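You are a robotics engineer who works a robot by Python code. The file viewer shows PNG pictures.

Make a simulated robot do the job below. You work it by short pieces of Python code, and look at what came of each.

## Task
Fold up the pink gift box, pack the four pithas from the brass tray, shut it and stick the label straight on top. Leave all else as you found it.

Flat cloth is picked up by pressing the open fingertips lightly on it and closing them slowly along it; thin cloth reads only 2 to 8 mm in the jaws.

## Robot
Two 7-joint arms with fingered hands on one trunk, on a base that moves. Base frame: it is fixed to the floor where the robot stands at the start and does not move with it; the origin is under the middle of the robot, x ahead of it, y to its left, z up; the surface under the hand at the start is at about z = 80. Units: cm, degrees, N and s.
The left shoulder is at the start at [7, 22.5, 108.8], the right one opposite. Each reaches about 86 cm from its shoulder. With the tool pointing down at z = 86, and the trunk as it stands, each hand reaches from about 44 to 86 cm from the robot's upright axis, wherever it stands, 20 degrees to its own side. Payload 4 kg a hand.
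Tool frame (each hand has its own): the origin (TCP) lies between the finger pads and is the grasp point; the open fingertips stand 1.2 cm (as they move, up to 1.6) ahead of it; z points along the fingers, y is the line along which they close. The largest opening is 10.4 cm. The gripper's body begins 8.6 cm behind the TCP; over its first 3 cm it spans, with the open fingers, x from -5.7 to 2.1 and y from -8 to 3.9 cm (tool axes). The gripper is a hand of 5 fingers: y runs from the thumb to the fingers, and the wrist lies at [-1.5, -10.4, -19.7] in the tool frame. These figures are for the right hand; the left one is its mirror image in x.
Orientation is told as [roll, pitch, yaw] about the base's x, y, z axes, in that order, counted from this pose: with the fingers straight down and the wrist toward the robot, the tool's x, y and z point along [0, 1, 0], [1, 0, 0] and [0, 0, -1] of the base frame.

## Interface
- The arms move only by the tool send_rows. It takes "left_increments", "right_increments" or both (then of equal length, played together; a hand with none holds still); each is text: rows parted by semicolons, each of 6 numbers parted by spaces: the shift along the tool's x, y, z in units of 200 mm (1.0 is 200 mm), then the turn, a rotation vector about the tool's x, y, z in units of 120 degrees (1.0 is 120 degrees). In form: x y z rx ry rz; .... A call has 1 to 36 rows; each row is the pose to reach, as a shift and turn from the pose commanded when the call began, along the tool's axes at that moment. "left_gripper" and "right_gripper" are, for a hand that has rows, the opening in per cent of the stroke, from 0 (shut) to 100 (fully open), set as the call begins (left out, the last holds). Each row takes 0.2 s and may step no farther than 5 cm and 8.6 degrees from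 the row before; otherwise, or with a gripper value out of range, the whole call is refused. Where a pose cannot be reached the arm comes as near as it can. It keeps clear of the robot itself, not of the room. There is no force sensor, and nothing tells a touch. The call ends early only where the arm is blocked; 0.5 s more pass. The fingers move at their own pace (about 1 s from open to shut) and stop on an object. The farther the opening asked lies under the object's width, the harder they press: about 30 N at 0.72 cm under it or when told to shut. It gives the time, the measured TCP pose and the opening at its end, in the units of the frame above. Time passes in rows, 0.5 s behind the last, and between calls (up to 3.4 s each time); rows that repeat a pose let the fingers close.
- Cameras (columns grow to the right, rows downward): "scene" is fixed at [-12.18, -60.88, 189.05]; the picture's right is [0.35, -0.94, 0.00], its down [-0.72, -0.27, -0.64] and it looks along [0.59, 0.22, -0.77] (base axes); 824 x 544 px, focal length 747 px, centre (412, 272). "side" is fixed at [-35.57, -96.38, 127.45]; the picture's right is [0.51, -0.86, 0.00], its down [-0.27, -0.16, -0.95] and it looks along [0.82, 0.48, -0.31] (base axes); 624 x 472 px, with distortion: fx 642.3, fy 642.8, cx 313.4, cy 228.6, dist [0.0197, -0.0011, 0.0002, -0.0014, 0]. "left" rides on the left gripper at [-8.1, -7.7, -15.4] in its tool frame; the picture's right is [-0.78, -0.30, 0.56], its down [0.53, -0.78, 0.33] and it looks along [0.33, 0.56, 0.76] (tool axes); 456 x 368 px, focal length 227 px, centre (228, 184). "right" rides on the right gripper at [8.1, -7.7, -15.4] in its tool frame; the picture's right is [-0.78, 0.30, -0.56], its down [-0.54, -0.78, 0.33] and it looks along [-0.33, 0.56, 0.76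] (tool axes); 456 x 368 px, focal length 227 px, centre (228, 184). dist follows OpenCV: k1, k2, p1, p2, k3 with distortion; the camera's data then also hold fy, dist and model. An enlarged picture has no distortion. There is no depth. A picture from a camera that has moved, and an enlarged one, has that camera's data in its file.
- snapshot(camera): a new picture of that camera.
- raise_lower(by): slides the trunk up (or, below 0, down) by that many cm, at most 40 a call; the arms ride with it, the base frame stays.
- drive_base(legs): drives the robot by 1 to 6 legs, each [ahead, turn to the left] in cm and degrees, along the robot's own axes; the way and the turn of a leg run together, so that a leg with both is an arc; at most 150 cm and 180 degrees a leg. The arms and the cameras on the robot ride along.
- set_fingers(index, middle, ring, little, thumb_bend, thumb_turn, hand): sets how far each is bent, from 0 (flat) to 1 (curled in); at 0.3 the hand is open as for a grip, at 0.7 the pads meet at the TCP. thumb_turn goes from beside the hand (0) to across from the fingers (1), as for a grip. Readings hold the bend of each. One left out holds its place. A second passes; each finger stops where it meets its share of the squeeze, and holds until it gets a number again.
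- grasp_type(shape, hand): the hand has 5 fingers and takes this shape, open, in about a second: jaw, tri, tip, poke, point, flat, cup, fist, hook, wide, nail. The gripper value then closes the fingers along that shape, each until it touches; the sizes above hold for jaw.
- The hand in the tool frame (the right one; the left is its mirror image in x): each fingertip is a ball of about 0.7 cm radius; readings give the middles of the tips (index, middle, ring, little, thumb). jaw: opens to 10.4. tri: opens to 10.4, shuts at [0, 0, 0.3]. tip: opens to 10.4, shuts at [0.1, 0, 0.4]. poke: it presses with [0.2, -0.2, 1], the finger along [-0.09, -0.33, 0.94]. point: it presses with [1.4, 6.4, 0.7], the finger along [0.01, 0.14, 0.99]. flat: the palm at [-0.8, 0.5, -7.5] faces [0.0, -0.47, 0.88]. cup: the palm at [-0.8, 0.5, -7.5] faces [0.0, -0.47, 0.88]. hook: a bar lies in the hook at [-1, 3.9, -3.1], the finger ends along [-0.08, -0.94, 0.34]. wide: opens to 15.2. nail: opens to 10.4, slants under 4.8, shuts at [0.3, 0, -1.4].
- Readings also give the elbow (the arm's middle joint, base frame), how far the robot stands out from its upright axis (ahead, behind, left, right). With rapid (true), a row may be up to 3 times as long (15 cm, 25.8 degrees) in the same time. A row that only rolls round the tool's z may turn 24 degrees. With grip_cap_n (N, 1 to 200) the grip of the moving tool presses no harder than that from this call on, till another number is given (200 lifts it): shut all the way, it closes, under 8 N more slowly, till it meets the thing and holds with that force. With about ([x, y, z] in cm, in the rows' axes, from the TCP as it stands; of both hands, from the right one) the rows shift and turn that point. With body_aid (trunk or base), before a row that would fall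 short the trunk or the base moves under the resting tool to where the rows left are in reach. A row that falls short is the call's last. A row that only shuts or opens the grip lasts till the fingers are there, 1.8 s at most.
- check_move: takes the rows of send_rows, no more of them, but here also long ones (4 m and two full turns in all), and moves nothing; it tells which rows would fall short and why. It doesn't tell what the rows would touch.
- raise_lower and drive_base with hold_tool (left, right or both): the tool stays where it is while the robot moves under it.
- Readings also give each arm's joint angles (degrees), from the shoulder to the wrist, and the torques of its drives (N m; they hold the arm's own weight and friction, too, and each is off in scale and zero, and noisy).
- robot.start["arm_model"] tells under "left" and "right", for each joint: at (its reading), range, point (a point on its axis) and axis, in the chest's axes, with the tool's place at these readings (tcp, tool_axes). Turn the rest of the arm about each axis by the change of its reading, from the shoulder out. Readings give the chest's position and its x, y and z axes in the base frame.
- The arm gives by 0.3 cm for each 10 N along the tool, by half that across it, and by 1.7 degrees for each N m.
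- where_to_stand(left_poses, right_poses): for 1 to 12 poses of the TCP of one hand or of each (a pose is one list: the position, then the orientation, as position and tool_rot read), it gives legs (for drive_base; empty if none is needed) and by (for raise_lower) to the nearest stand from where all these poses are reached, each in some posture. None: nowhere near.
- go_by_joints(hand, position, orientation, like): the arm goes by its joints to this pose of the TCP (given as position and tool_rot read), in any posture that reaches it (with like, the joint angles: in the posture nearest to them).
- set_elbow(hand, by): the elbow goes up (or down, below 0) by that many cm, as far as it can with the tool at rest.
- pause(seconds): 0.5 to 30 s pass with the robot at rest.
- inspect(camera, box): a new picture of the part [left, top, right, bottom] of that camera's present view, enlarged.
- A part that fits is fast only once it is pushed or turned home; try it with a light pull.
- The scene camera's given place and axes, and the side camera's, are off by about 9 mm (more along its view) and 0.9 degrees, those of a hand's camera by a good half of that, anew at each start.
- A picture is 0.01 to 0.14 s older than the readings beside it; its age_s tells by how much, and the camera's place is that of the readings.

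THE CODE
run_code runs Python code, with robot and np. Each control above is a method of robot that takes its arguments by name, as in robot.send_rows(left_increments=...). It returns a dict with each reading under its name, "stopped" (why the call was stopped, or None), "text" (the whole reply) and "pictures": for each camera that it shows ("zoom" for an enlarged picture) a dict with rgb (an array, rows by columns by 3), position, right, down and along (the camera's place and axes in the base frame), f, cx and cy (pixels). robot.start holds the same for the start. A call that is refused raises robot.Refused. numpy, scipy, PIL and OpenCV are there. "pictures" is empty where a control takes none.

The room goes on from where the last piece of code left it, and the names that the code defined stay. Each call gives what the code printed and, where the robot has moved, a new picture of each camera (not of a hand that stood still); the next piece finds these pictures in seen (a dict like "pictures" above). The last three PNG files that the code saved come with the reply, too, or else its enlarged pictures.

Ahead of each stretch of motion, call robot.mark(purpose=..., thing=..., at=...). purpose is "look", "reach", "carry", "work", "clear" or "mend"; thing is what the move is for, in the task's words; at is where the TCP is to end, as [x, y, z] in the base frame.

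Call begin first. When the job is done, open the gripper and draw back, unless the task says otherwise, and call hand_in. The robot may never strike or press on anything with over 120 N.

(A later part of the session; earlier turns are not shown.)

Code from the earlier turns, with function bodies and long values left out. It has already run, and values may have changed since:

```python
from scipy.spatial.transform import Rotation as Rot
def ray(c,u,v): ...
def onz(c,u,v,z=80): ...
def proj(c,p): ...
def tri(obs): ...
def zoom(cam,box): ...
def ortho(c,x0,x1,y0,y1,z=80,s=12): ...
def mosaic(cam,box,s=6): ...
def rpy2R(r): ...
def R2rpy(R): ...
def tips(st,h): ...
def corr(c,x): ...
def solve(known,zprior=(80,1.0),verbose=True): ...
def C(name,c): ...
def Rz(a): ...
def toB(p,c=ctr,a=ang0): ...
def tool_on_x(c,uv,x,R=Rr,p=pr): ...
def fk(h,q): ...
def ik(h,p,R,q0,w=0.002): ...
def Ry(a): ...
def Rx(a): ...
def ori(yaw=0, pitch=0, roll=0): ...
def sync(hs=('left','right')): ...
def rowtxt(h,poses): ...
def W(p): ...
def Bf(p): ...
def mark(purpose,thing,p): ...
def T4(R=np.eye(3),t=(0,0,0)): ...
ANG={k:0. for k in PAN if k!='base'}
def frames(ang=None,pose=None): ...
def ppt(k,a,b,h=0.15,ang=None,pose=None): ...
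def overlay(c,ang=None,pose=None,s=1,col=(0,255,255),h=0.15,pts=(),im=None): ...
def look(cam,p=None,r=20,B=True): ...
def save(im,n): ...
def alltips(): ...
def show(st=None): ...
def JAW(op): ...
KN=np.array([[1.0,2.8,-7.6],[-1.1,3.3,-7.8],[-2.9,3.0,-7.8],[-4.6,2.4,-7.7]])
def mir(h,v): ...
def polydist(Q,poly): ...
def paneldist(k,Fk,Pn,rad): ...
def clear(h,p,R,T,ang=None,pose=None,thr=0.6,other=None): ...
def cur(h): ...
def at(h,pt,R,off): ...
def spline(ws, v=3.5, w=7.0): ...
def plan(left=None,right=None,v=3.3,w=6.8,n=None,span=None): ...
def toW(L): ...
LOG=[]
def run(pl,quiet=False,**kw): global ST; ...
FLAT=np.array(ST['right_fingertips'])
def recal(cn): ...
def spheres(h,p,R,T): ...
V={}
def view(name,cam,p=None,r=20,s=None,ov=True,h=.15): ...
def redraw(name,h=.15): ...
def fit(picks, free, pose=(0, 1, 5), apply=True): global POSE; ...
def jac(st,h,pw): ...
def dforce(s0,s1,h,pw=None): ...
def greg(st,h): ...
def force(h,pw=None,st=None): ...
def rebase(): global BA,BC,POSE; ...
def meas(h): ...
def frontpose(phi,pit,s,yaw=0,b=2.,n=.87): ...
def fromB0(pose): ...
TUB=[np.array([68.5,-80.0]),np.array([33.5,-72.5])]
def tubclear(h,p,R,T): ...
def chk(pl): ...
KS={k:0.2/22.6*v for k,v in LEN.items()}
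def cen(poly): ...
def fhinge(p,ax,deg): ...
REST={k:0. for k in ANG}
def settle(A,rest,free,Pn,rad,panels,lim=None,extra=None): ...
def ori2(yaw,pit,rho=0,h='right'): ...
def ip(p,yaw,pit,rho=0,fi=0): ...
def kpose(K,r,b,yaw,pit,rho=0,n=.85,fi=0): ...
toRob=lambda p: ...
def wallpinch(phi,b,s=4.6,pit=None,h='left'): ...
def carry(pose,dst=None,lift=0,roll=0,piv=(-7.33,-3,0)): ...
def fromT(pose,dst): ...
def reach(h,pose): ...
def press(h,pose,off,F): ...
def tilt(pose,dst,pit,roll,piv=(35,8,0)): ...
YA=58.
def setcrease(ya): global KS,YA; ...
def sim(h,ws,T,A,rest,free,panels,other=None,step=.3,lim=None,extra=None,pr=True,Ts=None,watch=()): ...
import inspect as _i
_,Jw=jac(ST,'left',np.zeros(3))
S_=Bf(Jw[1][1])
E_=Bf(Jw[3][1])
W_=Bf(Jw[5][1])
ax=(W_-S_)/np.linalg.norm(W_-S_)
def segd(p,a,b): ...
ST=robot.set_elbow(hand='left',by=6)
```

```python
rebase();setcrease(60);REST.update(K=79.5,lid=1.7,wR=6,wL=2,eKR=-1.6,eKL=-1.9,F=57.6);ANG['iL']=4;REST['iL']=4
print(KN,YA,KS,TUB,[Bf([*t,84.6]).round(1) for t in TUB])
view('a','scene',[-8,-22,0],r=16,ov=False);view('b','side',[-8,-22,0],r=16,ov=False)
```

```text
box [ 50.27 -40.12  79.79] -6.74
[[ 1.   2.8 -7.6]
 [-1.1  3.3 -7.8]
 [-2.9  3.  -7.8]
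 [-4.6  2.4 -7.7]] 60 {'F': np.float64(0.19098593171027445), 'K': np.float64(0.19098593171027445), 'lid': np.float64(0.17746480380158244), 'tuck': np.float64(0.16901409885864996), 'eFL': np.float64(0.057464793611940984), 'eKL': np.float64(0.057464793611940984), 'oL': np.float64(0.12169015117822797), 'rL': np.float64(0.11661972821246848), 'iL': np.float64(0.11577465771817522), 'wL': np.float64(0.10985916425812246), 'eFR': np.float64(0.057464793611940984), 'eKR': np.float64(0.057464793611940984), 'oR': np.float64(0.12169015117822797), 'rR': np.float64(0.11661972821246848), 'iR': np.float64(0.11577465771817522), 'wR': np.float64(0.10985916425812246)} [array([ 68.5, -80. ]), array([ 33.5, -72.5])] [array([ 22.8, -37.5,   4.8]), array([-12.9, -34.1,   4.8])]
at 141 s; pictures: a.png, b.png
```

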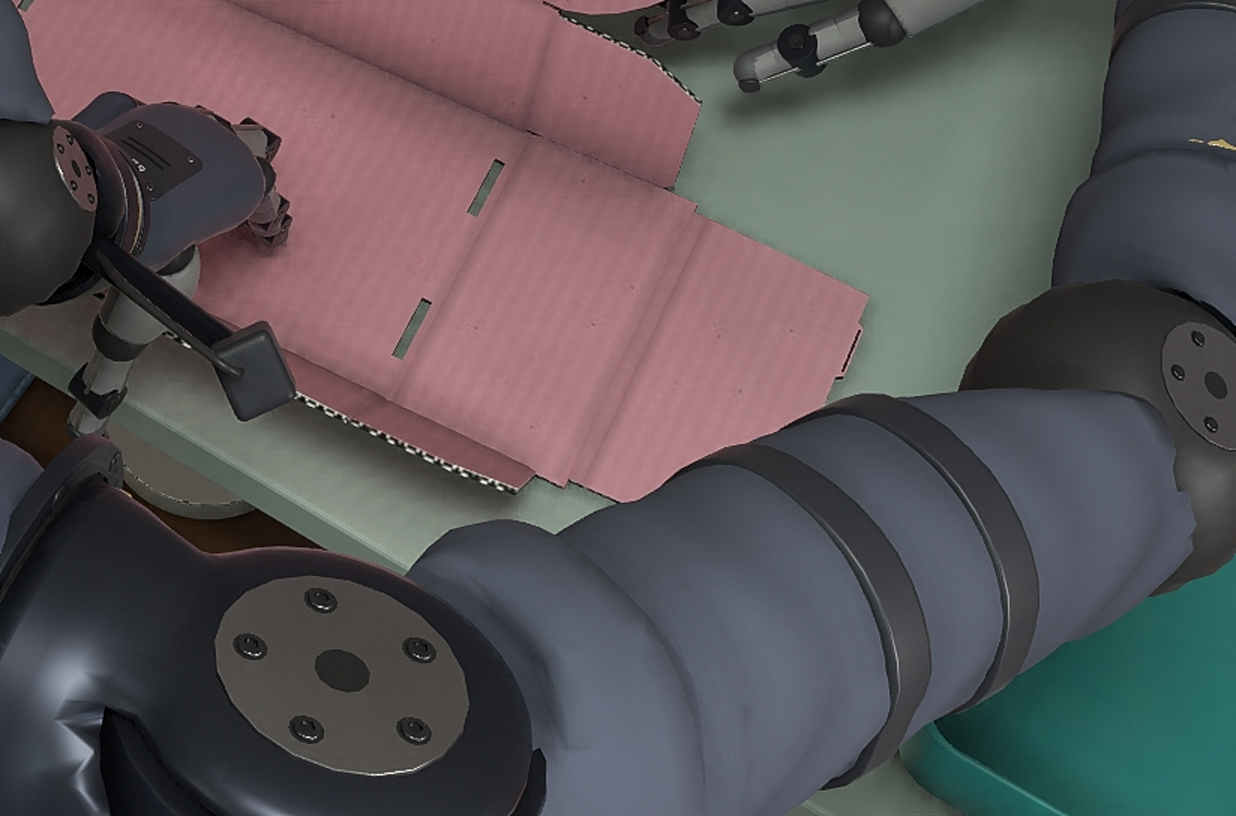

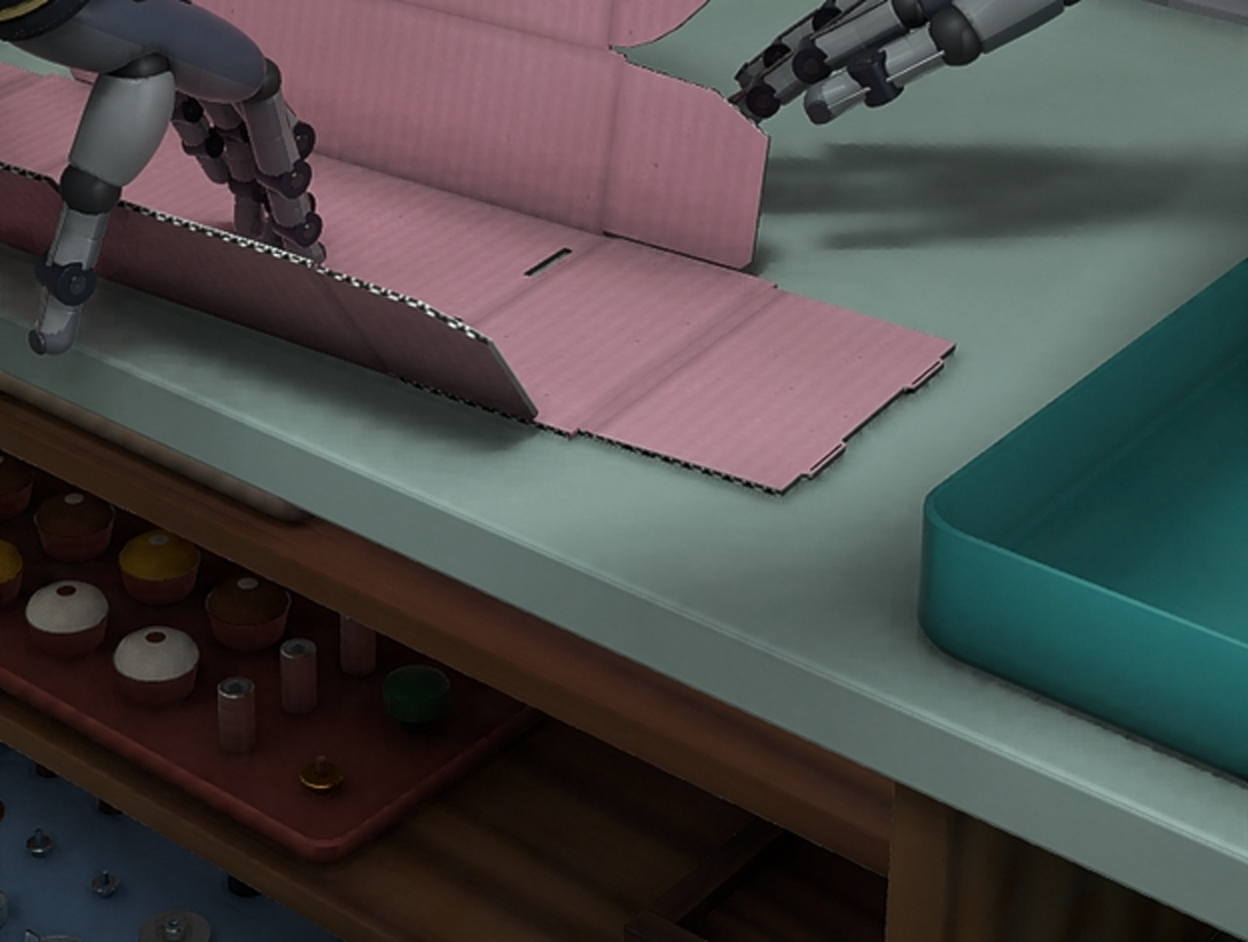

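```python
ca,sa=V['a'];cb,sb=V['b']
P=[onz(cb,u/sb,v/sb,79.79) for u,v in [(150,383),(400,492),(700,626),(1000,757),(1230,858)]]+[onz(ca,u/sa,v/sa,79.79) for u,v in [(10,335),(200,452),(400,572)]]
print([Bf(p).round(2).tolist() for p in P])
EDGE=np.array([P[0][:2],P[4][:2]])
print('tub',[Bf(onz(cb,u/sb,v/sb,84.6)).round(1).tolist() for u,v in [(928,500),(945,527),(1240,640),(1240,265)]])
def edge_a(b):
    p,q=Bf([*EDGE[0],0]),Bf([*EDGE[1],0]);return p[0]+(q[0]-p[0])*(b-p[1])/(q[1]-p[1])
print([round(edge_a(b),1) for b in (-27,-20,0,20,27)])
for yaw in (-35,-50,-65):
  for a in (2,2.5,3):
    R=ori(yaw,0);p=np.array([a,3.5,1.5])
    print(yaw,a,[clear('left',p,R,JAW(1.2),{'F':f,'K':k},thr=1.2) for f,k in((110,77),(125,77),(146,77),(85,95))])
```

```text
[[-12.52, -4.55, 0.0], [-13.49, -16.57, 0.0], [-14.63, -28.88, 0.0], [-15.47, -39.21, 0.0], [-16.05, -46.12, 0.0], [-11.71, 3.47, 0.0], [-12.62, -5.8, 0.0], [-13.41, -14.99, 0.0]]
tub [[-11.4, -34.7, 4.8], [-12.5, -35.8, 4.8], [-13.3, -44.9, 4.8], [9.6, -36.2, 4.8]]
[np.float64(-14.4), np.float64(-13.8), np.float64(-12.1), np.float64(-10.4), np.float64(-9.8)]
-35 2 [{'base': ('middle_tip', -0.04), 'K': ('little', 0.63), 'table': ('middle_tip', 0.26)}, {'base': ('middle_tip', -0.04), 'K': ('little', 0.63), 'table': ('middle_tip', 0.26)}, {'base': ('middle_tip', -0.04), 'F': ('thumb', 0.19), 'K': ('little', 0.63), 'table': ('middle_tip', 0.26)}, {'base': ('middle_tip', -0.04), 'K': ('little', -0.85), 'lid': ('palm', -1.1), 'table': ('middle_tip', 0.26)}]
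-35 2.5 [{'base': ('middle_tip', -0.04), 'K': ('little', 0.14), 'lid': ('little', 0.79), 'table': ('middle_tip', 0.26)}, {'base': ('middle_tip', -0.04), 'K': ('little', 0.14), 'lid': ('little', 0.79), 'table': ('middle_tip', 0.26)}, {'base': ('middle_tip', -0.04), 'F': ('thumb', 0.67), 'K': ('little', 0.14), 'lid': ('little', 0.79), 'table': ('middle_tip', 0.26)}, {'base': ('middle_tip', -0.04), 'K': ('ring', -0.85), 'lid': ('palm', -1.1), 'table': ('middle_tip', 0.26)}]
-35 3 [{'base': ('middle_tip', -0.04), 'K': ('little', -0.34), 'lid': ('little', 0.32), 'table': ('middle_tip', 0.26)}, {'base': ('middle_tip', -0.04), 'K': ('little', -0.34), 'lid': ('little', 0.32), 'table': ('middle_tip', 0.26)}, {'base': ('middle_tip', -0.04), 'F': ('thumb', 1.14), 'K': ('little', -0.34), 'lid': ('little', 0.32), 'table': ('middle_tip', 0.26)}, {'base': ('middle_tip', -0.04), 'K': ('ring', -0.84), 'lid': ('palm', -1.11), 'table': ('middle_tip', 0.26)}]
-50 2 [{'base': ('middle_tip', -0.04), 'K': ('little', 0.3), 'lid': ('little', 0.9), 'table': ('middle_tip', 0.26)}, {'base': ('middle_tip', -0.04), 'K': ('little', 0.3), 'lid': ('little', 0.9), 'table': ('middle_tip', 0.26)}, {'base': ('middle_tip', -0.04), 'F': ('thumb', 0.64), 'K': ('little', 0.3), 'lid': ('little', 0.9), 'table': ('middle_tip', 0.26)}, {'base': ('middle_tip', -0.04), 'K': ('little', -0.79), 'lid': ('palm', -1.18), 'table': ('middle_tip', 0.26)}]
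-50 2.5 [{'base': ('middle_tip', -0.04), 'K': ('little', -0.18), 'lid': ('little', 0.41), 'table': ('middle_tip', 0.26)}, {'base': ('middle_tip', -0.04), 'K': ('little', -0.18), 'lid': ('little', 0.41), 'table': ('middle_tip', 0.26)}, {'base': ('middle_tip', -0.04), 'F': ('thumb', 1.12), 'K': ('little', -0.18), 'lid': ('little', 0.41), 'table': ('middle_tip', 0.26)}, {'base': ('middle_tip', -0.04), 'K': ('ring', -0.85), 'lid': ('palm', -1.08), 'table': ('middle_tip', 0.26)}]
-50 3 [{'base': ('middle_tip', -0.04), 'K': ('little', -0.67), 'lid': ('little', -0.08), 'table': ('middle_tip', 0.26)}, {'base': ('middle_tip', -0.04), 'K': ('little', -0.67), 'lid': ('little', -0.08), 'table': ('middle_tip', 0.26)}, {'base': ('middle_tip', -0.04), 'K': ('little', -0.67), 'lid': ('little', -0.08), 'table': ('middle_tip', 0.26)}, {'base': ('middle_tip', -0.04), 'K': ('ring', -0.84), 'lid': ('palm', -1.26), 'wL': ('palm', 1.04), 'table': ('middle_tip', 0.26)}]
-65 2 [{'base': ('middle_tip', -0.04), 'K': ('little', 0.32), 'lid': ('little', 0.84), 'table': ('middle_tip', 0.26)}, {'base': ('middle_tip', -0.04), 'K': ('little', 0.32), 'lid': ('little', 0.84), 'table': ('middle_tip', 0.26)}, {'base': ('middle_tip', -0.04), 'K': ('little', 0.32), 'lid': ('little', 0.84), 'table': ('middle_tip', 0.26)}, {'base': ('middle_tip', -0.04), 'K': ('little', -0.79), 'lid': ('palm', -1.17), 'wL': ('palm', 0.73), 'table': ('middle_tip', 0.26)}]
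-65 2.5 [{'base': ('middle_tip', -0.04), 'K': ('little', -0.17), 'lid': ('little', 0.35), 'table': ('middle_tip', 0.26)}, {'base': ('middle_tip', -0.04), 'K': ('little', -0.17), 'lid': ('little', 0.35), 'table': ('middle_tip', 0.26)}, {'base': ('middle_tip', -0.04), 'K': ('little', -0.17), 'lid': ('little', 0.35), 'table': ('middle_tip', 0.26)}, {'base': ('middle_tip', -0.04), 'K': ('little_tip', -0.7), 'lid': ('palm', -1.28), 'wL': ('palm', 0.33), 'table': ('middle_tip', 0.26)}]
-65 3 [{'base': ('middle_tip', -0.04), 'K': ('little', -0.65), 'lid': ('little', -0.14), 'table': ('middle_tip', 0.26)}, {'base': ('middle_tip', -0.04), 'K': ('little', -0.65), 'lid': ('little', -0.14), 'table': ('middle_tip', 0.26)}, {'base': ('middle_tip', -0.04), 'K': ('little', -0.65), 'lid': ('little', -0.14), 'table': ('middle_tip', 0.26)}, {'base': ('middle_tip', -0.04), 'K': ('ring', -0.85), 'lid': ('palm', -1.39), 'tuck': ('wrist', 0.81), 'wL': ('palm', -0.02), 'table': ('middle_tip', 0.26)}]
at 141 s; pictures: none, as the robot has not moved
```

```python
def mind(h,p,R,T,k,ang):
    N,Pn,rad=spheres(h,np.array(p,float),R,T);F=frames(ang);return min(paneldist(x,F[x],Pn,rad).min() for x in k)
def seat(h,ab,R,T,h0=.3):
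    t=(mir(h,[1,1,1])*T)@R.T;i=t[:,2].argmin();return np.array([ab[0],ab[1],h0+.7-t[i,2]])
res=[]
for yaw in (0,-20,-40,-60,-80,-90):
  for pit in (0,10,20,30):
    for roll in (-10,0,10):
      for a in (1,1.5,2,2.5,3):
        R=ori(yaw,pit,roll);T=JAW(1.2);p=seat('left',(a,3.5),R,T)
        dF=min(mind('left',p,R,T,['F'],{'F':f}) for f in (100,115,125,135,146));dK=mind('left',p,R,T,['K','lid','wL'],{'K':88})
        res.append((round(min(dF,dK),2),yaw,pit,roll,a,round(dF,2),round(dK,2),round(p[2],2)))
for r in sorted(res,reverse=True)[:20]: print([float(x) for x in r])
```

```text
[0.94, -90.0, 20.0, 10.0, 1.5, 0.94, 1.17, 1.87]
[0.87, -80.0, 0.0, 10.0, 1.5, 0.92, 0.87, 1.63]
[0.81, -90.0, 10.0, 10.0, 1.5, 0.81, 1.15, 1.66]
[0.75, -90.0, 30.0, 10.0, 1.5, 0.75, 1.18, 2.06]
[0.75, -90.0, 30.0, 0.0, 1.0, 0.79, 0.75, 2.07]
[0.75, -90.0, 20.0, 0.0, 1.0, 0.77, 0.75, 1.88]
[0.75, -90.0, 0.0, 10.0, 1.5, 0.75, 1.15, 1.63]
[0.75, -90.0, 0.0, 0.0, 1.0, 0.75, 0.75, 1.54]
[0.71, -80.0, 10.0, 10.0, 1.5, 0.71, 0.97, 1.66]
[0.68, -80.0, 20.0, 0.0, 1.0, 0.68, 0.89, 1.88]
[0.68, -90.0, 30.0, 10.0, 2.0, 1.22, 0.68, 2.06]
[0.68, -90.0, 10.0, 0.0, 1.0, 0.72, 0.68, 1.67]
[0.67, -90.0, 20.0, 10.0, 2.0, 1.42, 0.67, 1.87]
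[0.65, -90.0, 10.0, 10.0, 2.0, 1.27, 0.65, 1.66]
[0.65, -90.0, 0.0, 10.0, 2.0, 1.22, 0.65, 1.63]
[0.64, -80.0, 10.0, 0.0, 1.0, 0.76, 0.64, 1.67]
[0.63, -80.0, 30.0, 0.0, 1.5, 0.75, 0.63, 2.07]
[0.58, -80.0, 20.0, 10.0, 2.0, 0.83, 0.58, 1.87]
[0.47, -80.0, 10.0, 10.0, 2.0, 1.21, 0.47, 1.66]
[0.47, -80.0, 0.0, 10.0, 1.0, 0.47, 1.37, 1.63]
at 141 s; pictures: none, as the robot has not moved
```

```python
TC=JAW(0.8)
def rp(a,b,h,yaw=90,pit=35,roll=0): return (np.array([a,b,h],float),ori(yaw,pit,roll))
Ls=spheres('left',*meas('left'),JAW(10.4))
ws=[rp(12.5,-16.2,3.6,95),rp(7,-16.0,3.6,92),rp(3.2,-14.6,3.6),rp(1.6,-12,3.8),rp(1.6,-9.6,4.0),rp(1.6,-8.6,4.0),rp(1.0,-12,4.0),rp(0,-16,4.5)]
print([clear('right',*w,TC,thr=1.5) for w in ws[:2]],tubclear('right',*ws[0],TC))
A,rs=sim('right',ws,TC,ANG,REST,['K','eKR','lid'],['K','lid','eKR','wR'])
print(rs)
for w in ws[3:6]: print(clear('right',*w,TC,ang={'eKR':170},thr=1.5,other=Ls))
```

```text
[{}, {'eKR': ('middle_tip', -0.6), 'wR': ('palm', 0.49)}] ('wrist', 4.8)
1 {'K': 91, 'eKR': 29, 'lid': 2} {'eKR:index': 0.8} low 1.9 []
2 {'K': 92, 'eKR': 75, 'lid': 32} {'eKR:index': 1.3, 'wR:palm': 33.7, 'wR:middle': 113.0, 'wR:ring': 29.1} low 1.9 []
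3 {'K': 97, 'eKR': 118, 'lid': 36} {'K:little': 34.3, 'eKR:ring': 12.0, 'eKR:little': 37.4, 'eKR:little_tip': 9.2, 'wR:index': 0.0, 'wR:palm': 170.6, 'wR:middle': 94.7, 'wR:ring': 97.7, 'wR:little': 119.8} low 2.1 []
4 {'K': 94, 'eKR': 172, 'lid': 40} {'K:little': 0.8, 'lid:middle': 42.1, 'lid:palm': 12.0, 'lid:ring': 104.5, 'lid:little': 158.7, 'eKR:little': 19.2, 'eKR:little_tip': 1.8, 'wR:palm': 323.9, 'wR:middle': 93.8, 'wR:ring': 57.6, 'wR:little': 6.8} low 2.3 []
5 {'K': 94, 'eKR': 179, 'lid': 40} {'K:little': 4.5, 'lid:middle': 100.5, 'lid:palm': 46.8, 'lid:ring': 104.5, 'lid:little': 154.7, 'eKR:little': 1.9, 'wR:palm': 388.4, 'wR:middle': 43.2, 'wR:thumbbase': 2.8} low 2.3 []
6 {'K': 97, 'eKR': 158, 'lid': 37} {'wR:palm': 173.5, 'wR:middle': 95.5, 'wR:ring': 99.1, 'wR:little': 154.0} low 2.3 []
7 {'K': 97, 'eKR': 162, 'lid': 38} {'wR:middle': 66.2, 'wR:palm': 8.6, 'wR:ring': 80.3, 'wR:little': 2.6} low 2.8 []
{'F': 57.6, 'K': np.float64(79.5), 'lid': np.float64(1.7), 'tuck': 0.0, 'eFL': 0.0, 'eKL': -1.9, 'oL': 0.0, 'rL': 0.0, 'iL': 4, 'wL': 2, 'eFR': 0.0, 'eKR': np.float64(119.04562570295516), 'oR': 0.0, 'rR': 0.0, 'iR': 0.0, 'wR': 6}
{}
{}
{'eKR': ('little_tip', 1.36)}
at 141 s; pictures: none, as the robot has not moved
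```

```python
TF=np.array(ST['right_fingertips'])
def fp(a,b,h,yaw=90,pit=0,rho=0,fi=0): return at('right',[a,b,h],ori2(yaw,pit,rho),FLAT[fi])
print(cur('right')[0],Bf(tips(ST,'right')).round(1))
for yaw,pit in((100,0),(90,5)):
    ws=[cur('right'),fp(9.5,-15.4,3.2,104,pit),fp(6.5,-15.4,3.2,yaw,pit),fp(3.2,-14.3,3.2,yaw,pit),fp(0.6,-12.5,3.4,90,pit),fp(-0.6,-10.2,3.6,90,pit),fp(-0.6,-8.8,3.6,90,pit),fp(-1.2,-12,4.0,90,pit),fp(-2,-17,4.5,90,pit)]
    print([tubclear('right',*w,TF) for w in ws])
    A,rs=sim('right',ws,TF,ANG,REST,['K','eKR','lid'],['K','lid','eKR','wR'])
    print(rs['eKR'],[clear('right',*w,TF,ang={'eKR':170},thr=1.5,other=Ls) for w in ws[4:7]])
```

```text
[ 16.15440377 -23.72687067   2.22      ] [[ 11.8 -14.8   4.8]
 [ 13.9 -13.3   4. ]
 [ 16.1 -13.2   4.8]
 [ 19.  -14.7   5.7]
 [ 10.4 -19.3   7.1]]
[('thumbbase', 10.0), ('thumbbase', 8.3), ('thumbbase', 7.9), ('thumbbase', 8.5), ('thumbbase', 9.6), ('cam', 11.2), ('cam', 11.8), ('thumbbase', 10.2), ('thumbbase', 7.2)]
1 {'K': 78, 'eKR': -2, 'lid': 1} {} low 1.7 []
2 {'K': 84, 'eKR': 27, 'lid': 1} {'eKR:index_tip': 0.7} low 1.7 []
3 {'K': 85, 'eKR': 64, 'lid': 2} {'eKR:middle_tip': 2.2} low 1.7 []
4 {'K': 78, 'eKR': 93, 'lid': 1} {'eKR:middle_tip': 1.3} low 1.9 []
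5 {'K': 73, 'eKR': 115, 'lid': 1} {'eKR:ring_tip': 1.4} low 2.1 []
6 {'K': 72, 'eKR': 130, 'lid': 1} {'eKR:ring_tip': 1.2} low 2.1 []
7 {'K': 78, 'eKR': 97, 'lid': 1} {'eKR:middle_tip': 0.4} low 2.5 []
8 {'K': 78, 'eKR': 69, 'lid': 1} {} low 3.0 []
69.53257364895711 [{}, {}, {'K': ('little_tip', 1.32), 'eKR': ('little_tip', 1.25)}]
[('thumbbase', 10.0), ('thumbbase', 7.2), ('thumbbase', 6.4), ('thumbbase', 7.1), ('thumbbase', 8.4), ('cam', 9.2), ('cam', 9.8), ('thumbbase', 9.0), ('thumbbase', 5.9)]
1 {'K': 78, 'eKR': -2, 'lid': 1} {} low 1.8 []
2 {'K': 84, 'eKR': 27, 'lid': 1} {'eKR:index_tip': 0.7} low 1.8 []
3 {'K': 82, 'eKR': 64, 'lid': 1} {'eKR:index_tip': 1.1} low 1.8 []
4 {'K': 78, 'eKR': 94, 'lid': 1} {'eKR:middle_tip': 1.3} low 2.0 []
5 {'K': 73, 'eKR': 115, 'lid': 1} {'eKR:ring_tip': 1.4} low 2.2 []
6 {'K': 72, 'eKR': 129, 'lid': 1} {'eKR:ring_tip': 1.2} low 2.2 []
7 {'K': 78, 'eKR': 97, 'lid': 1} {'eKR:middle_tip': 0.4} low 2.6 []
8 {'K': 78, 'eKR': 69, 'lid': 1} {} low 3.1 []
69.46247458846864 [{}, {}, {'K': ('little_tip', 1.27), 'eKR': ('little_tip', 1.22)}]
at 141 s; pictures: none, as the robot has not moved
```

```python
ws=[fp(9.5,-15.4,3.3,102,2),fp(6.5,-15.4,3.3,95,3)+(2.5,),fp(3.2,-14.3,3.3,91,4)+(2.2,),fp(0.6,-12.5,3.4,90,4)+(2.2,),fp(-0.5,-10.2,3.6,90,4)+(2.,),fp(-0.4,-8.3,3.6,90,4)+(1.6,)]
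pl=plan(right=ws)
if chk(pl):
    mark('work','right back ear of the pink gift box',ws[-1][0]);run(pl)
    view('a','scene',[3,-10,4],r=10);view('b','left')
```

```text
10 rows: ok
t 146.3 stopped None
left B [-8.45 -2.77  1.87] rpy [ 0.1  2.7 -8.9] err [ 0.45 -0.28  1.18] [-0.5 -3.3  0. ] open 9.71 jaw [0.3, 0.3, 0.3, 0.3, 0.35, 0.97]
   tips [[-2.75, -4.25, 1.31], [-2.5, -2.56, 1.21], [-2.29, -1.0, 1.66], [-2.04, 0.63, 3.46], [-14.29, -1.86, 2.08]]
   q [91.3, -0.8, -123.0, 120.1, 41.9, -79.2, 126.1] tau [4.5, -0.6, -1.38, 0.24, 1.97, 1.91, -0.13]
right B [  0.73 -17.66   0.59] rpy [-0.1 -4.  90. ] err [-0.06  0.05  0.04] [ 0.  -0.1  0. ] open 9.6 flat [0.0, 0.0, 0.0, 0.02, 0.7, 0.0]
   tips [[-0.47, -8.18, 3.75], [1.71, -7.28, 3.27], [3.93, -8.13, 3.71], [6.07, -10.6, 4.51], [-3.32, -12.3, 5.64]]
   q [39.1, 57.7, -56.0, 100.7, 100.0, -61.4, -64.3] tau [11.02, 9.59, 5.65, 1.24, 0.62, 0.62, -0.07]
at 149 s; pictures: scene, right, side, a.png, b.png
```

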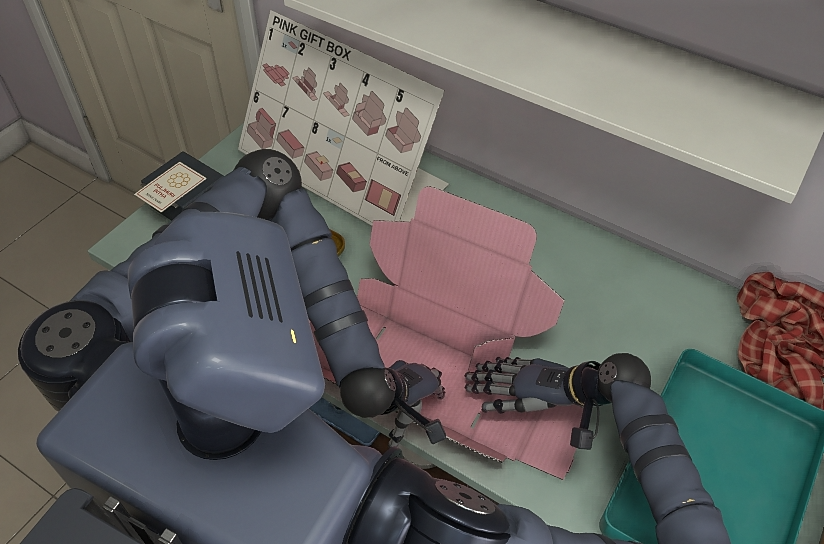

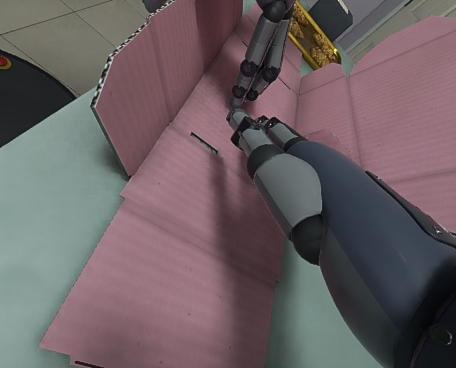

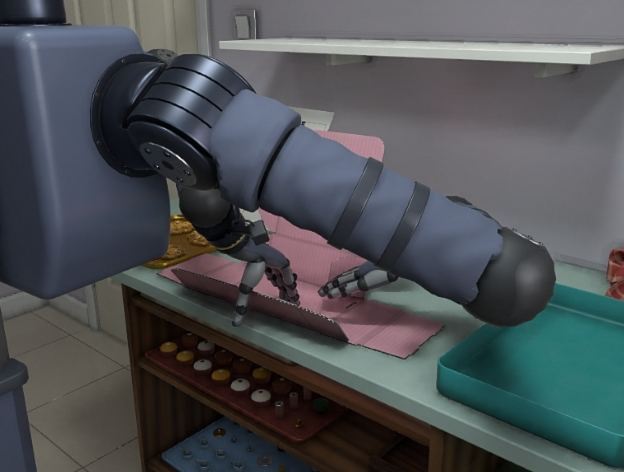

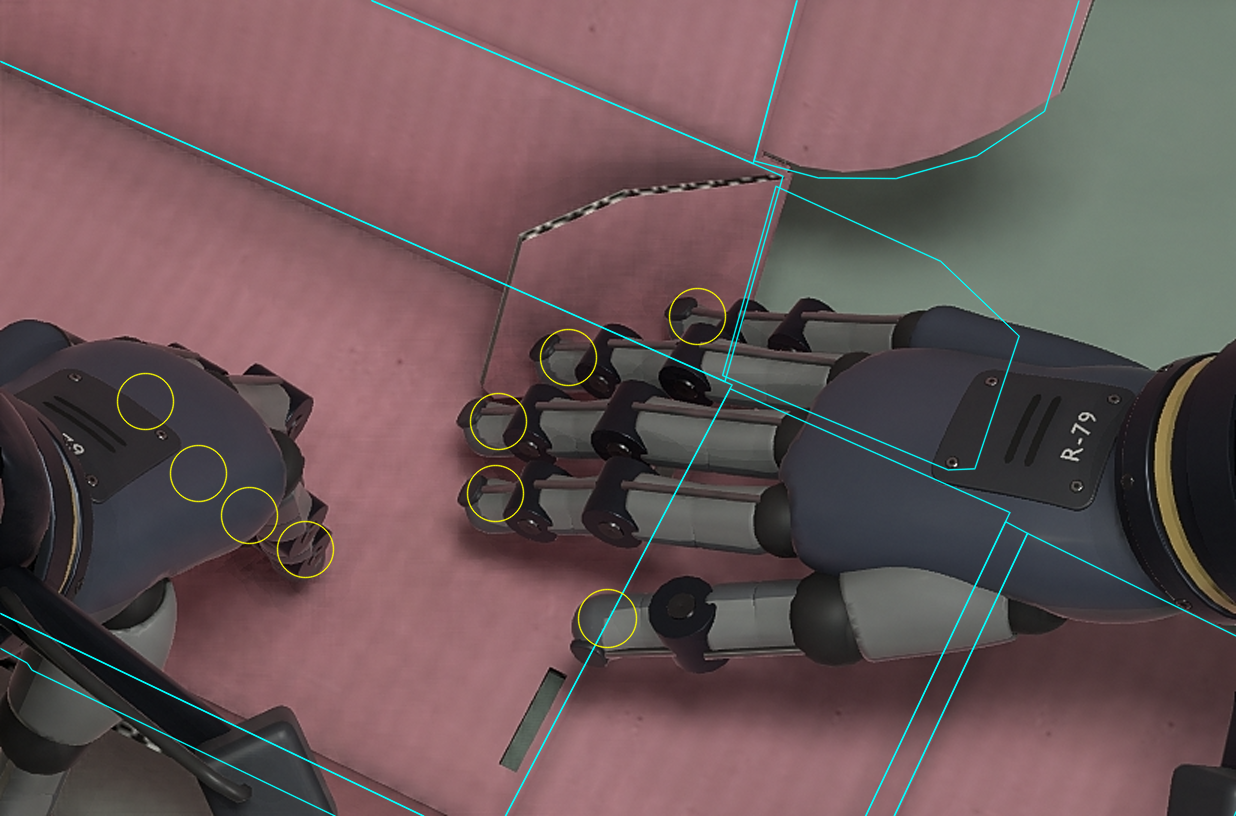

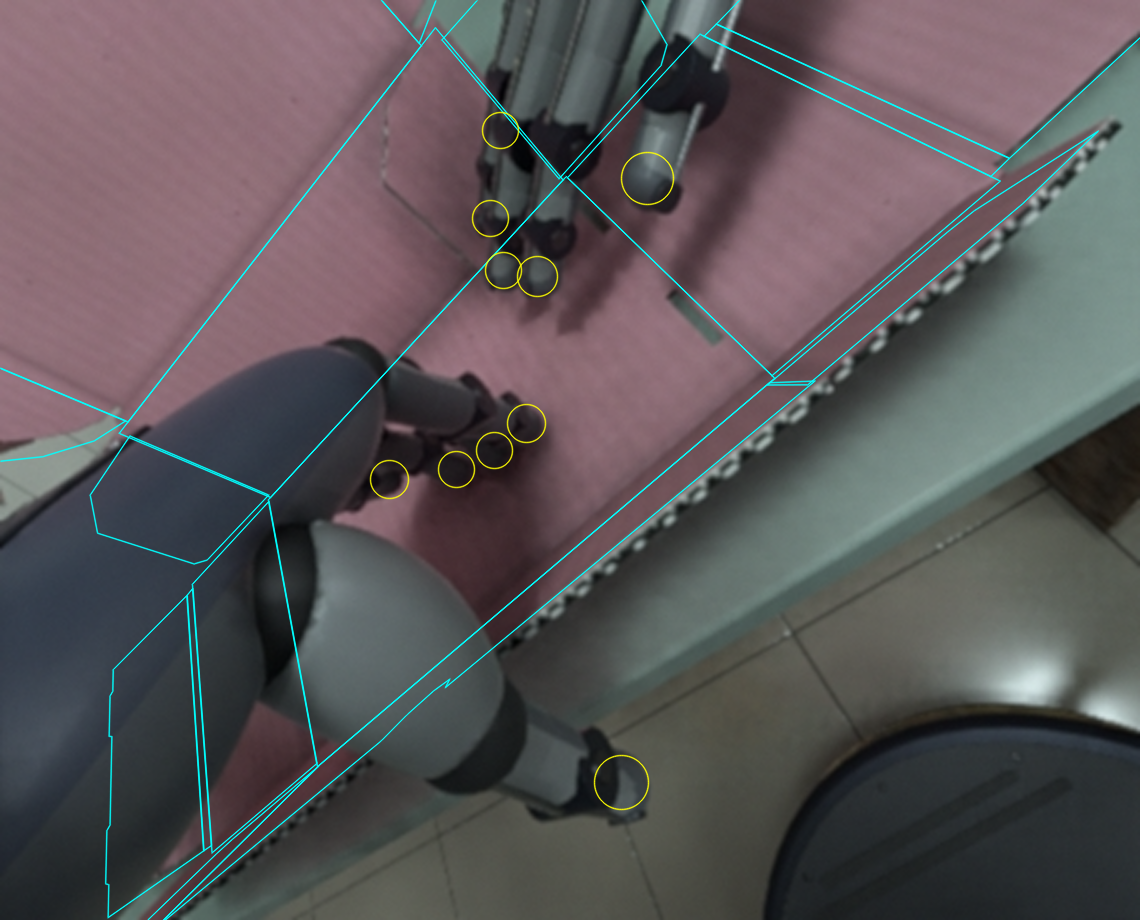

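```python
ANG['eKR']=135
fit([('a','eKR',(12.72,-17.97,.15),(521,238)),('a','eKR',(14.05,-15.6,.15),(622,193)),('a','eKR',(14.3,-11.2,.15),(782,176)),('a','eKR',(7.9,-17.97,.15),(483,385)),('b','eKR',(12.72,-17.97,.15),(385,183))],['K','eKR'],pose=())
print(Bf(ST['right_elbow']),force('right'),force('left'))
```

```text
pose [0. 0. 0. 0. 0. 0.] {'K': 70.8, 'eKR': 136.5} res [0.06 0.06 0.15 0.02 0.42]
[-23.12882023 -46.59415402  23.91460014] (array([ 0.8, -1.2,  1.3]), array([ 0.18,  2.15, -0.58, -0.91,  0.17,  0.09,  0.01])) (array([ -3.1,  -3.3, -29.3]), array([ 0.36,  1.28,  1.06, -1.07,  0.23,  0.04,  0.06]))
at 149 s; pictures: none, as the robot has not moved
```

```python
REST['eKR']=76.5;ANG.update(K=76.5,eKR=76.5)
TO=JAW(10.4)
for yaw,roll,a in ((-90,0,1),(-90,8,1.5),(-85,8,1.5),(-80,8,1.3),(-80,0,1)):
    R=ori(yaw,0,roll);p=seat('left',(a,6.5),R,TO)
    print(yaw,roll,a,p.round(2),round(min(mind('left',p,R,TO,['F','eFL'],{'F':f}) for f in (100,115,125,135,146)),2),round(mind('left',p,R,TO,['K','lid','wL','eKL'],{'K':88}),2),(mir('left',[1,1,1])*TO@R.T+p).round(1).tolist())
R=ori(-90,0,4);LS=(seat('left',(1.3,6.5),R,TO),R);Ls=spheres('left',*LS,TO)
def wp(F,r,b,yaw=50,pit=0,n=.85,fi=2):
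    f=np.radians(F);return fp(-7.33-r*np.cos(f)-n*np.sin(f),b,.15+r*np.sin(f)-n*np.cos(f),yaw,pit,0,fi)
ws=[wp(45,6.2,-7),wp(70,5.5,-7),wp(95,5.3,-7),wp(120,5.3,-7),wp(145,5.3,-7),wp(110,5.5,-7),wp(75,5.3,-8),fp(-10,-15.6,3.6,55,0,0,2),fp(-6.3,-15.5,3.6,62,0,0,2),fp(-5.4,-14.3,3.6,75,2),fp(-4.4,-12,3.6,85,3),fp(-4.2,-10,3.6,88,4),fp(-4.2,-8.3,3.6,88,4),fp(-4,-12,4,88,4),fp(-4,-16,5,88,4)]
A,rs=sim('right',ws,TF,ANG,REST,['F','eFR'],['F','eFR']);print(rs['F'],rs['eFR'])
print([clear('right',*w,TF,ang={'eFR':170,'F':170},thr=1.5,other=Ls) for w in ws])
print([reach('right',w) for w in ws],[tubclear('right',*w,TF)[1] for w in ws])
```

```text
-90 0 1 [1.  6.5 1.4] 0.73 0.75 [[0.4, 0.7, 1.1], [2.1, 0.6, 1.0], [3.8, 0.6, 1.4], [5.3, 0.8, 3.3], [1.0, 12.4, 1.2]]
-90 8 1.5 [1.5  6.5  1.38] 0.73 1.11 [[0.9, 0.7, 1.0], [2.6, 0.6, 1.1], [4.3, 0.6, 1.8], [5.5, 0.8, 3.9], [1.5, 12.4, 1.2]]
-85 8 1.5 [1.5  6.5  1.38] 1.02 0.63 [[1.5, 0.6, 1.0], [3.2, 0.8, 1.1], [4.8, 0.8, 1.8], [6.0, 1.2, 3.9], [1.0, 12.4, 1.2]]
-80 8 1.3 [1.3  6.5  1.38] 0.45 0.39 [[1.8, 0.6, 1.0], [3.4, 0.9, 1.1], [5.1, 1.1, 1.8], [6.2, 1.6, 3.9], [0.3, 12.3, 1.2]]
-80 0 1 [1.  6.5 1.4] 0.49 0.33 [[1.4, 0.6, 1.1], [3.1, 0.9, 1.0], [4.8, 1.1, 1.4], [6.2, 1.6, 3.3], [-0.0, 12.3, 1.2]]
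1 {'F': 75, 'eFR': 0} {'F:little_tip': 0.9} low 3.5 []
2 {'F': 96, 'eFR': 0} {'F:little_tip': 2.1} low 4.0 []
3 {'F': 119, 'eFR': 0} {'F:ring_tip': 3.8} low 3.7 []
4 {'F': 144, 'eFR': 1} {'F:ring_tip': 3.9} low 2.4 []
5 {'F': 110, 'eFR': 0} {'F:ring_tip': 1.5} low 4.1 []
6 {'F': 84, 'eFR': 0} {} low 3.5 []
7 {'F': 84, 'eFR': 0} {} low 2.1 []
8 {'F': 90, 'eFR': 25} {'eFR:ring_tip': 0.6} low 2.1 []
9 {'F': 88, 'eFR': 65} {'eFR:middle_tip': 1.2} low 2.2 []
10 {'F': 84, 'eFR': 96} {'eFR:middle_tip': 1.1} low 2.2 []
11 {'F': 78, 'eFR': 119} {'eFR:index_tip': 1.7} low 2.2 []
12 {'F': 76, 'eFR': 137} {'eFR:index_tip': 1.3} low 2.2 []
13 {'F': 84, 'eFR': 97} {'eFR:middle_tip': 0.3} low 2.6 []
14 {'F': 84, 'eFR': 77} {} low 3.6 []
84.29268163265806 77.10172463195886
[{}, {}, {}, {}, {}, {}, {}, {}, {}, {}, {'F': ('middle_tip', 0.91), 'eFR': ('middle_tip', 0.93), 'eKR': ('ring_tip', 0.64)}, {'F': ('middle_tip', 0.89), 'eFR': ('middle_tip', 1.2), 'eKR': ('little_tip', -0.7)}, {'F': ('middle_tip', 0.89), 'eFR': ('middle_tip', 1.5), 'eKR': ('little', -0.78)}, {'F': ('middle_tip', 1.25), 'eFR': ('middle_tip', 1.26), 'eKR': ('ring_tip', 0.46)}, {}]
[19.6, 20.0, 21.2, 23.0, 25.3, 22.1, 20.4, 24.6, 28.8, 36.9, 40.1, 40.7, 40.3, 41.3, 42.4] [15.2, 16.2, 16.7, 16.6, 15.7, 16.9, 15.6, 8.9, 8.8, 7.6, 9.0, 9.7, 10.4, 9.0, 7.0]
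at 149 s; pictures: none, as the robot has not moved
```

```python
def wp(F,r,b,yaw=64,pit=6,n=.85,fi=2,rho=0):
    f=np.radians(F);return fp(-7.33-r*np.cos(f)-n*np.sin(f),b,.15+r*np.sin(f)-n*np.cos(f),yaw,pit,rho,fi)
R=ori(-88,0,6);LS=(seat('left',(1.4,6.5),R,TO),R);Ls=spheres('left',*LS,TO)
for rho in (0,15):
  ws=[wp(38,6.2,-7,rho=rho),wp(68,5.5,-7,rho=rho),wp(95,5.3,-7,rho=rho),wp(120,5.3,-7,rho=rho),wp(146,5.3,-7,rho=rho),wp(110,5.5,-7,rho=rho),wp(72,5.3,-8,rho=rho),fp(-11,-15.4,4.2,64,3,15,2),fp(-6.0,-15.6,4.4,66,0,20,2),fp(-5.4,-14.3,3.6,78,0,28),fp(-4.4,-12,3.6,88,0,33),fp(-4.2,-10,3.6,90,0,35),fp(-4.2,-8.3,3.6,90,0,35),fp(-4.4,-12,4,90,0,35),fp(-5,-16,5,88,0,30)]
  A,rs=sim('right',ws,TF,ANG,REST,['F','eFR','eKR'],['F','eFR','K','eKR']);print(rs['F'],rs['eFR'])
  print([{k:v for k,v in clear('right',*w,TF,ang={'eFR':170,'F':170},thr=1.5,other=Ls).items() if k not in('F','eFR')} for w in ws])
  print([reach('right',w) for w in ws],[tubclear('right',*w,TF)[1] for w in ws])
```

```text
1 {'F': 80, 'eFR': 0, 'eKR': 76} {'F:little_tip': 1.3} low 3.5 []
2 {'F': 104, 'eFR': 0, 'eKR': 76} {'F:little_tip': 2.6} low 4.1 []
3 {'F': 125, 'eFR': 0, 'eKR': 76} {'F:little_tip': 3.3} low 3.7 []
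4 {'F': 146, 'eFR': 1, 'eKR': 76} {'F:ring_tip': 0.4, 'F:little_tip': 2.9} low 2.4 []
5 {'F': 116, 'eFR': 0, 'eKR': 76} {'F:little_tip': 1.6} low 4.2 []
6 {'F': 86, 'eFR': 0, 'eKR': 76} {} low 3.5 []
7 {'F': 86, 'eFR': 0, 'eKR': 76} {} low 2.3 []
8 {'F': 93, 'eFR': 25, 'eKR': 76} {'eFR:ring_tip': 0.6} low 2.3 []
9 {'F': 90, 'eFR': 75, 'eKR': 76} {'eFR:ring_tip': 0.9} low 2.9 []
10 {'F': 83, 'eFR': 106, 'eKR': 76} {'eFR:middle_tip': 1.2} low 2.9 []
11 {'F': 81, 'eFR': 124, 'eKR': 76} {'eFR:middle_tip': 1.0} low 2.9 []
12 {'F': 78, 'eFR': 137, 'eKR': 76} {'eFR:index_tip': 1.4} low 2.9 []
13 {'F': 84, 'eFR': 107, 'eKR': 76} {'eFR:middle_tip': 0.6} low 3.3 []
14 {'F': 86, 'eFR': 77, 'eKR': 76} {} low 4.3 []
85.93118366319905 77.3526937829541
[{}, {}, {}, {}, {}, {}, {}, {}, {}, {}, {'eKR': ('little_tip', 0.27)}, {}, {}, {'eKR': ('little_tip', 0.89)}, {}]
[24.1, 24.4, 25.6, 27.5, 29.8, 26.6, 24.9, 26.9, 29.8, 35.9, 38.6, 38.7, 38.3, 38.9, 39.1] [10.7, 12.3, 12.9, 12.7, 11.6, 13.0, 11.8, 6.8, 7.3, 7.4, 7.0, 7.1, 7.7, 7.2, 8.0]
1 {'F': 83, 'eFR': 0, 'eKR': 76} {'F:little_tip': 1.4} low 3.0 []
2 {'F': 105, 'eFR': 0, 'eKR': 76} {'F:little_tip': 2.4} low 3.6 []
3 {'F': 124, 'eFR': 0, 'eKR': 76} {'F:little_tip': 3.0} low 3.3 []
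4 {'F': 146, 'eFR': 1, 'eKR': 76} {'F:middle_tip': 5.6, 'F:ring_tip': 0.5} low 1.9 []
5 {'F': 116, 'eFR': 0, 'eKR': 76} {'F:little_tip': 1.4} low 3.7 []
6 {'F': 87, 'eFR': 0, 'eKR': 76} {'F:little_tip': 0.0} low 3.0 []
7 {'F': 86, 'eFR': 0, 'eKR': 76} {} low 2.3 []
8 {'F': 93, 'eFR': 25, 'eKR': 76} {'eFR:ring_tip': 0.6} low 2.3 []
9 {'F': 90, 'eFR': 75, 'eKR': 76} {'eFR:ring_tip': 0.9} low 2.9 []
10 {'F': 83, 'eFR': 106, 'eKR': 76} {'eFR:middle_tip': 1.2} low 2.9 []
11 {'F': 81, 'eFR': 124, 'eKR': 76} {'eFR:middle_tip': 1.0} low 2.9 []
12 {'F': 78, 'eFR': 137, 'eKR': 76} {'eFR:index_tip': 1.4} low 2.9 []
13 {'F': 84, 'eFR': 107, 'eKR': 76} {'eFR:middle_tip': 0.6} low 3.3 []
14 {'F': 86, 'eFR': 77, 'eKR': 76} {} low 4.3 []
85.90767015481512 77.3449554853195
[{}, {}, {}, {}, {}, {}, {}, {}, {}, {}, {'eKR': ('little_tip', 0.27)}, {}, {}, {'eKR': ('little_tip', 0.89)}, {}]
[24.3, 24.5, 25.7, 27.5, 29.9, 26.6, 25.0, 26.9, 29.8, 35.9, 38.6, 38.7, 38.3, 38.9, 39.1] [10.2, 11.5, 12.0, 12.0, 11.1, 12.2, 10.8, 6.8, 7.3, 7.4, 7.0, 7.1, 7.7, 7.2, 8.0]
at 149 s; pictures: none, as the robot has not moved
```

```python
def scan(pl,Ts,ang=None,thr=1.0,skip=()):
    n=len(next(iter(pl.values())))
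    for i in range(n):
        ps={h:(pl[h][i] if h in pl else meas(h)) for h in('left','right')};o={}
        for h in pl:
            oh='left' if h=='right' else 'right'
            c=clear(h,*ps[h][:2],Ts[h],ang=ang,thr=thr,other=spheres(oh,*ps[oh][:2],Ts[oh]));c={k:v for k,v in c.items() if k not in skip}
            t=tubclear(h,*ps[h][:2],Ts[h])
            if t[1]<2: c['tub']=t
            if c: o[h[0]]=c
        if o: print(i,o)
_clear_src=_i.getsource(clear).replace("e=np.maximum(-12.55-0.0805*Pn[:,1]-Pn[:,0],0)","e=np.maximum(edge_a(Pn[:,1])-Pn[:,0],0)");exec(_clear_src)
LP=press('left',LS,[0,1,0.4],[0,0,-24]);print(LP[0],R2rpy(LP[1]))
lw=[(np.array([-8.6,-2.3,4.5]),ori(-10,0),3),(np.array([-7.6,-0.8,8.6]),ori(-22,0)),(np.array([-2.5,4.2,9.0]),ori(-58,0,2)),(np.array([1.0,6.3,6.0]),ori(-84,0,5)),(LS[0]+[0,0,1.0],LS[1],2.5),LP+(1.2,)]
rw=[fp(-1.2,-12,4.2,90,4),fp(-3,-16.5,6.5,88,4),fp(-9,-17,11,80,5),fp(-16,-12.5,11,70,6),fp(-17.5,-7,7,64,6),wp(36,6.4,-6.2)]
pl=plan(left=lw,right=rw,span={'left':(0.12,1)})
chk(pl);scan(pl,{'left':TO,'right':TF},skip=('base','table'))
```

```text
[ 1.35435184e+00  7.26471883e+00 -6.13860835e-03] [  5.93320536   2.69999939 -88.0015741 ]
19 rows: right hand would fall short: row 14, 15, 16, 17, 18, 19 (row 14: joint 4 at its end (1 is at the shoulder); short by 1.5 cm and 1.0 degrees; another posture of the arm reaches the last pose; with body_aid the robot looks for a place from which the rows are in reach)
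left 
0 {'l': {'F': ('thumbbase', 0.22)}, 'r': {'eKR': ('ring', -0.85)}}
1 {'l': {'F': ('thumbbase', 0.22)}, 'r': {'eKR': ('ring', -0.78)}}
2 {'l': {'F': ('thumbbase', 0.72)}, 'r': {'eKR': ('middle_tip', 0.13)}}
16 {'l': {'oL': ('thumb_tip', 0.4)}, 'r': {'F': ('little_tip', 0.54), 'eFR': ('little_tip', 0.78)}}
17 {'l': {'oL': ('thumb_tip', -0.66)}, 'r': {'F': ('little_tip', 0.71), 'eFR': ('little', 0.89)}}
18 {'l': {'oL': ('thumb_tip', -0.7)}}
at 152 s; pictures: scene, side
```

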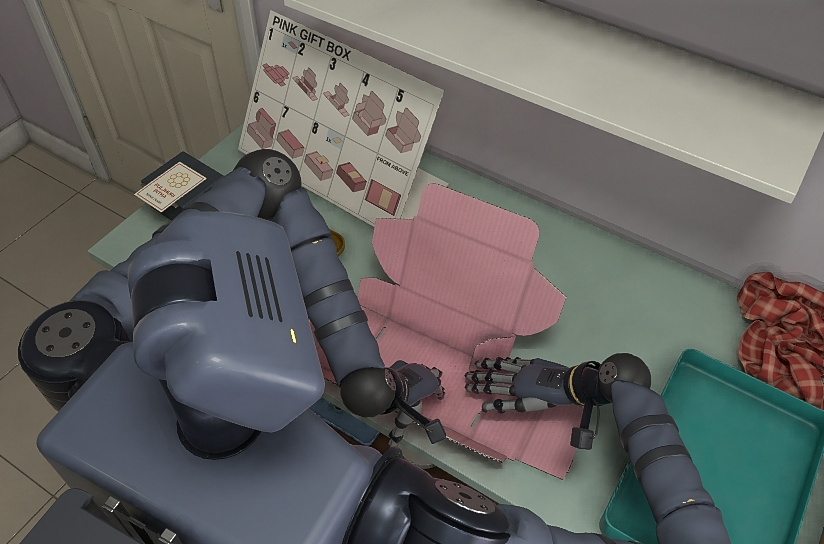

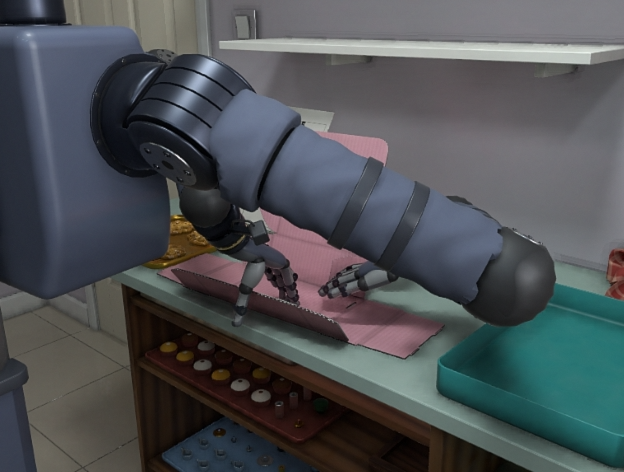

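```python
def wp(F,r,b=-7.6,yaw=78,pit=10,n=.85,fi=3,rho=0):
    f=np.radians(F);return fp(-7.33-r*np.cos(f)-n*np.sin(f),b,.15+r*np.sin(f)-n*np.cos(f),yaw,pit,rho,fi)
rw=[fp(-1.2,-12,4.2,90,4),fp(-3,-17,4.8,89,4),fp(-8,-21.2,5.2,88,4),fp(-15,-21.2,5.0,86,5),fp(-19,-15,4.6,82,8),wp(46,5.8)]
pl=plan(left=lw,right=rw,span={'left':(0.12,1)})
chk(pl);scan(pl,{'left':TO,'right':TF},skip=('base','table'));print([reach('right',w) for w in pl['right']])
ws=[wp(46,5.8),wp(70,5.4),wp(95,5.3),wp(120,5.3),wp(140,5.3),wp(110,5.5),wp(72,5.3,-9)]
A,rs=sim('right',ws,TF,ANG,REST,['F','eFR','eKR'],['F','eFR','K','eKR']);print(rs['F'],rs['eFR'],[reach('right',w) for w in ws])
print([{k:v for k,v in clear('right',*w,TF,ang={'eFR':170,'F':170},thr=1.5,other=Ls).items() if k not in('F','eFR')} for w in ws])
```

```text
19 rows: ok
0 {'l': {'F': ('thumbbase', 0.22)}, 'r': {'eKR': ('ring', -0.84)}}
1 {'l': {'F': ('thumbbase', 0.22)}, 'r': {'eKR': ('ring', -0.68)}}
2 {'l': {'F': ('thumbbase', 0.72)}, 'r': {'eKR': ('middle_tip', 0.3)}}
14 {'r': {'eFR': ('little_tip', 1.0)}}
15 {'r': {'eFR': ('little', 0.94)}}
16 {'l': {'oL': ('thumb_tip', 0.4)}, 'r': {'eFR': ('little', 0.93)}}
17 {'l': {'oL': ('thumb_tip', -0.66)}, 'r': {'F': ('little', 0.82), 'eFR': ('little', 0.89)}}
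18 {'l': {'oL': ('thumb_tip', -0.7)}, 'r': {'F': ('little', 0.76)}}
[44.2, 44.3, 44.2, 44.1, 43.8, 43.1, 42.0, 40.4, 38.7, 37.2, 35.9, 33.9, 32.0, 30.8, 29.9, 29.0, 28.3, 27.9, 27.7]
1 {'F': 72, 'eFR': 0, 'eKR': 76} {'F:little_tip': 0.9} low 3.2 []
2 {'F': 96, 'eFR': 0, 'eKR': 76} {'F:little_tip': 2.4} low 3.7 []
3 {'F': 120, 'eFR': 0, 'eKR': 76} {'F:little_tip': 3.8} low 3.4 []
4 {'F': 140, 'eFR': 0, 'eKR': 76} {'F:little_tip': 3.8} low 2.5 []
5 {'F': 111, 'eFR': 0, 'eKR': 76} {'F:little_tip': 1.8} low 3.9 []
6 {'F': 80, 'eFR': 0, 'eKR': 76} {} low 3.2 []
79.75772557684965 0.0 [27.7, 28.1, 29.3, 31.2, 33.0, 30.3, 28.6]
[{}, {}, {}, {}, {}, {}, {}]
at 154 s; pictures: scene, side
```

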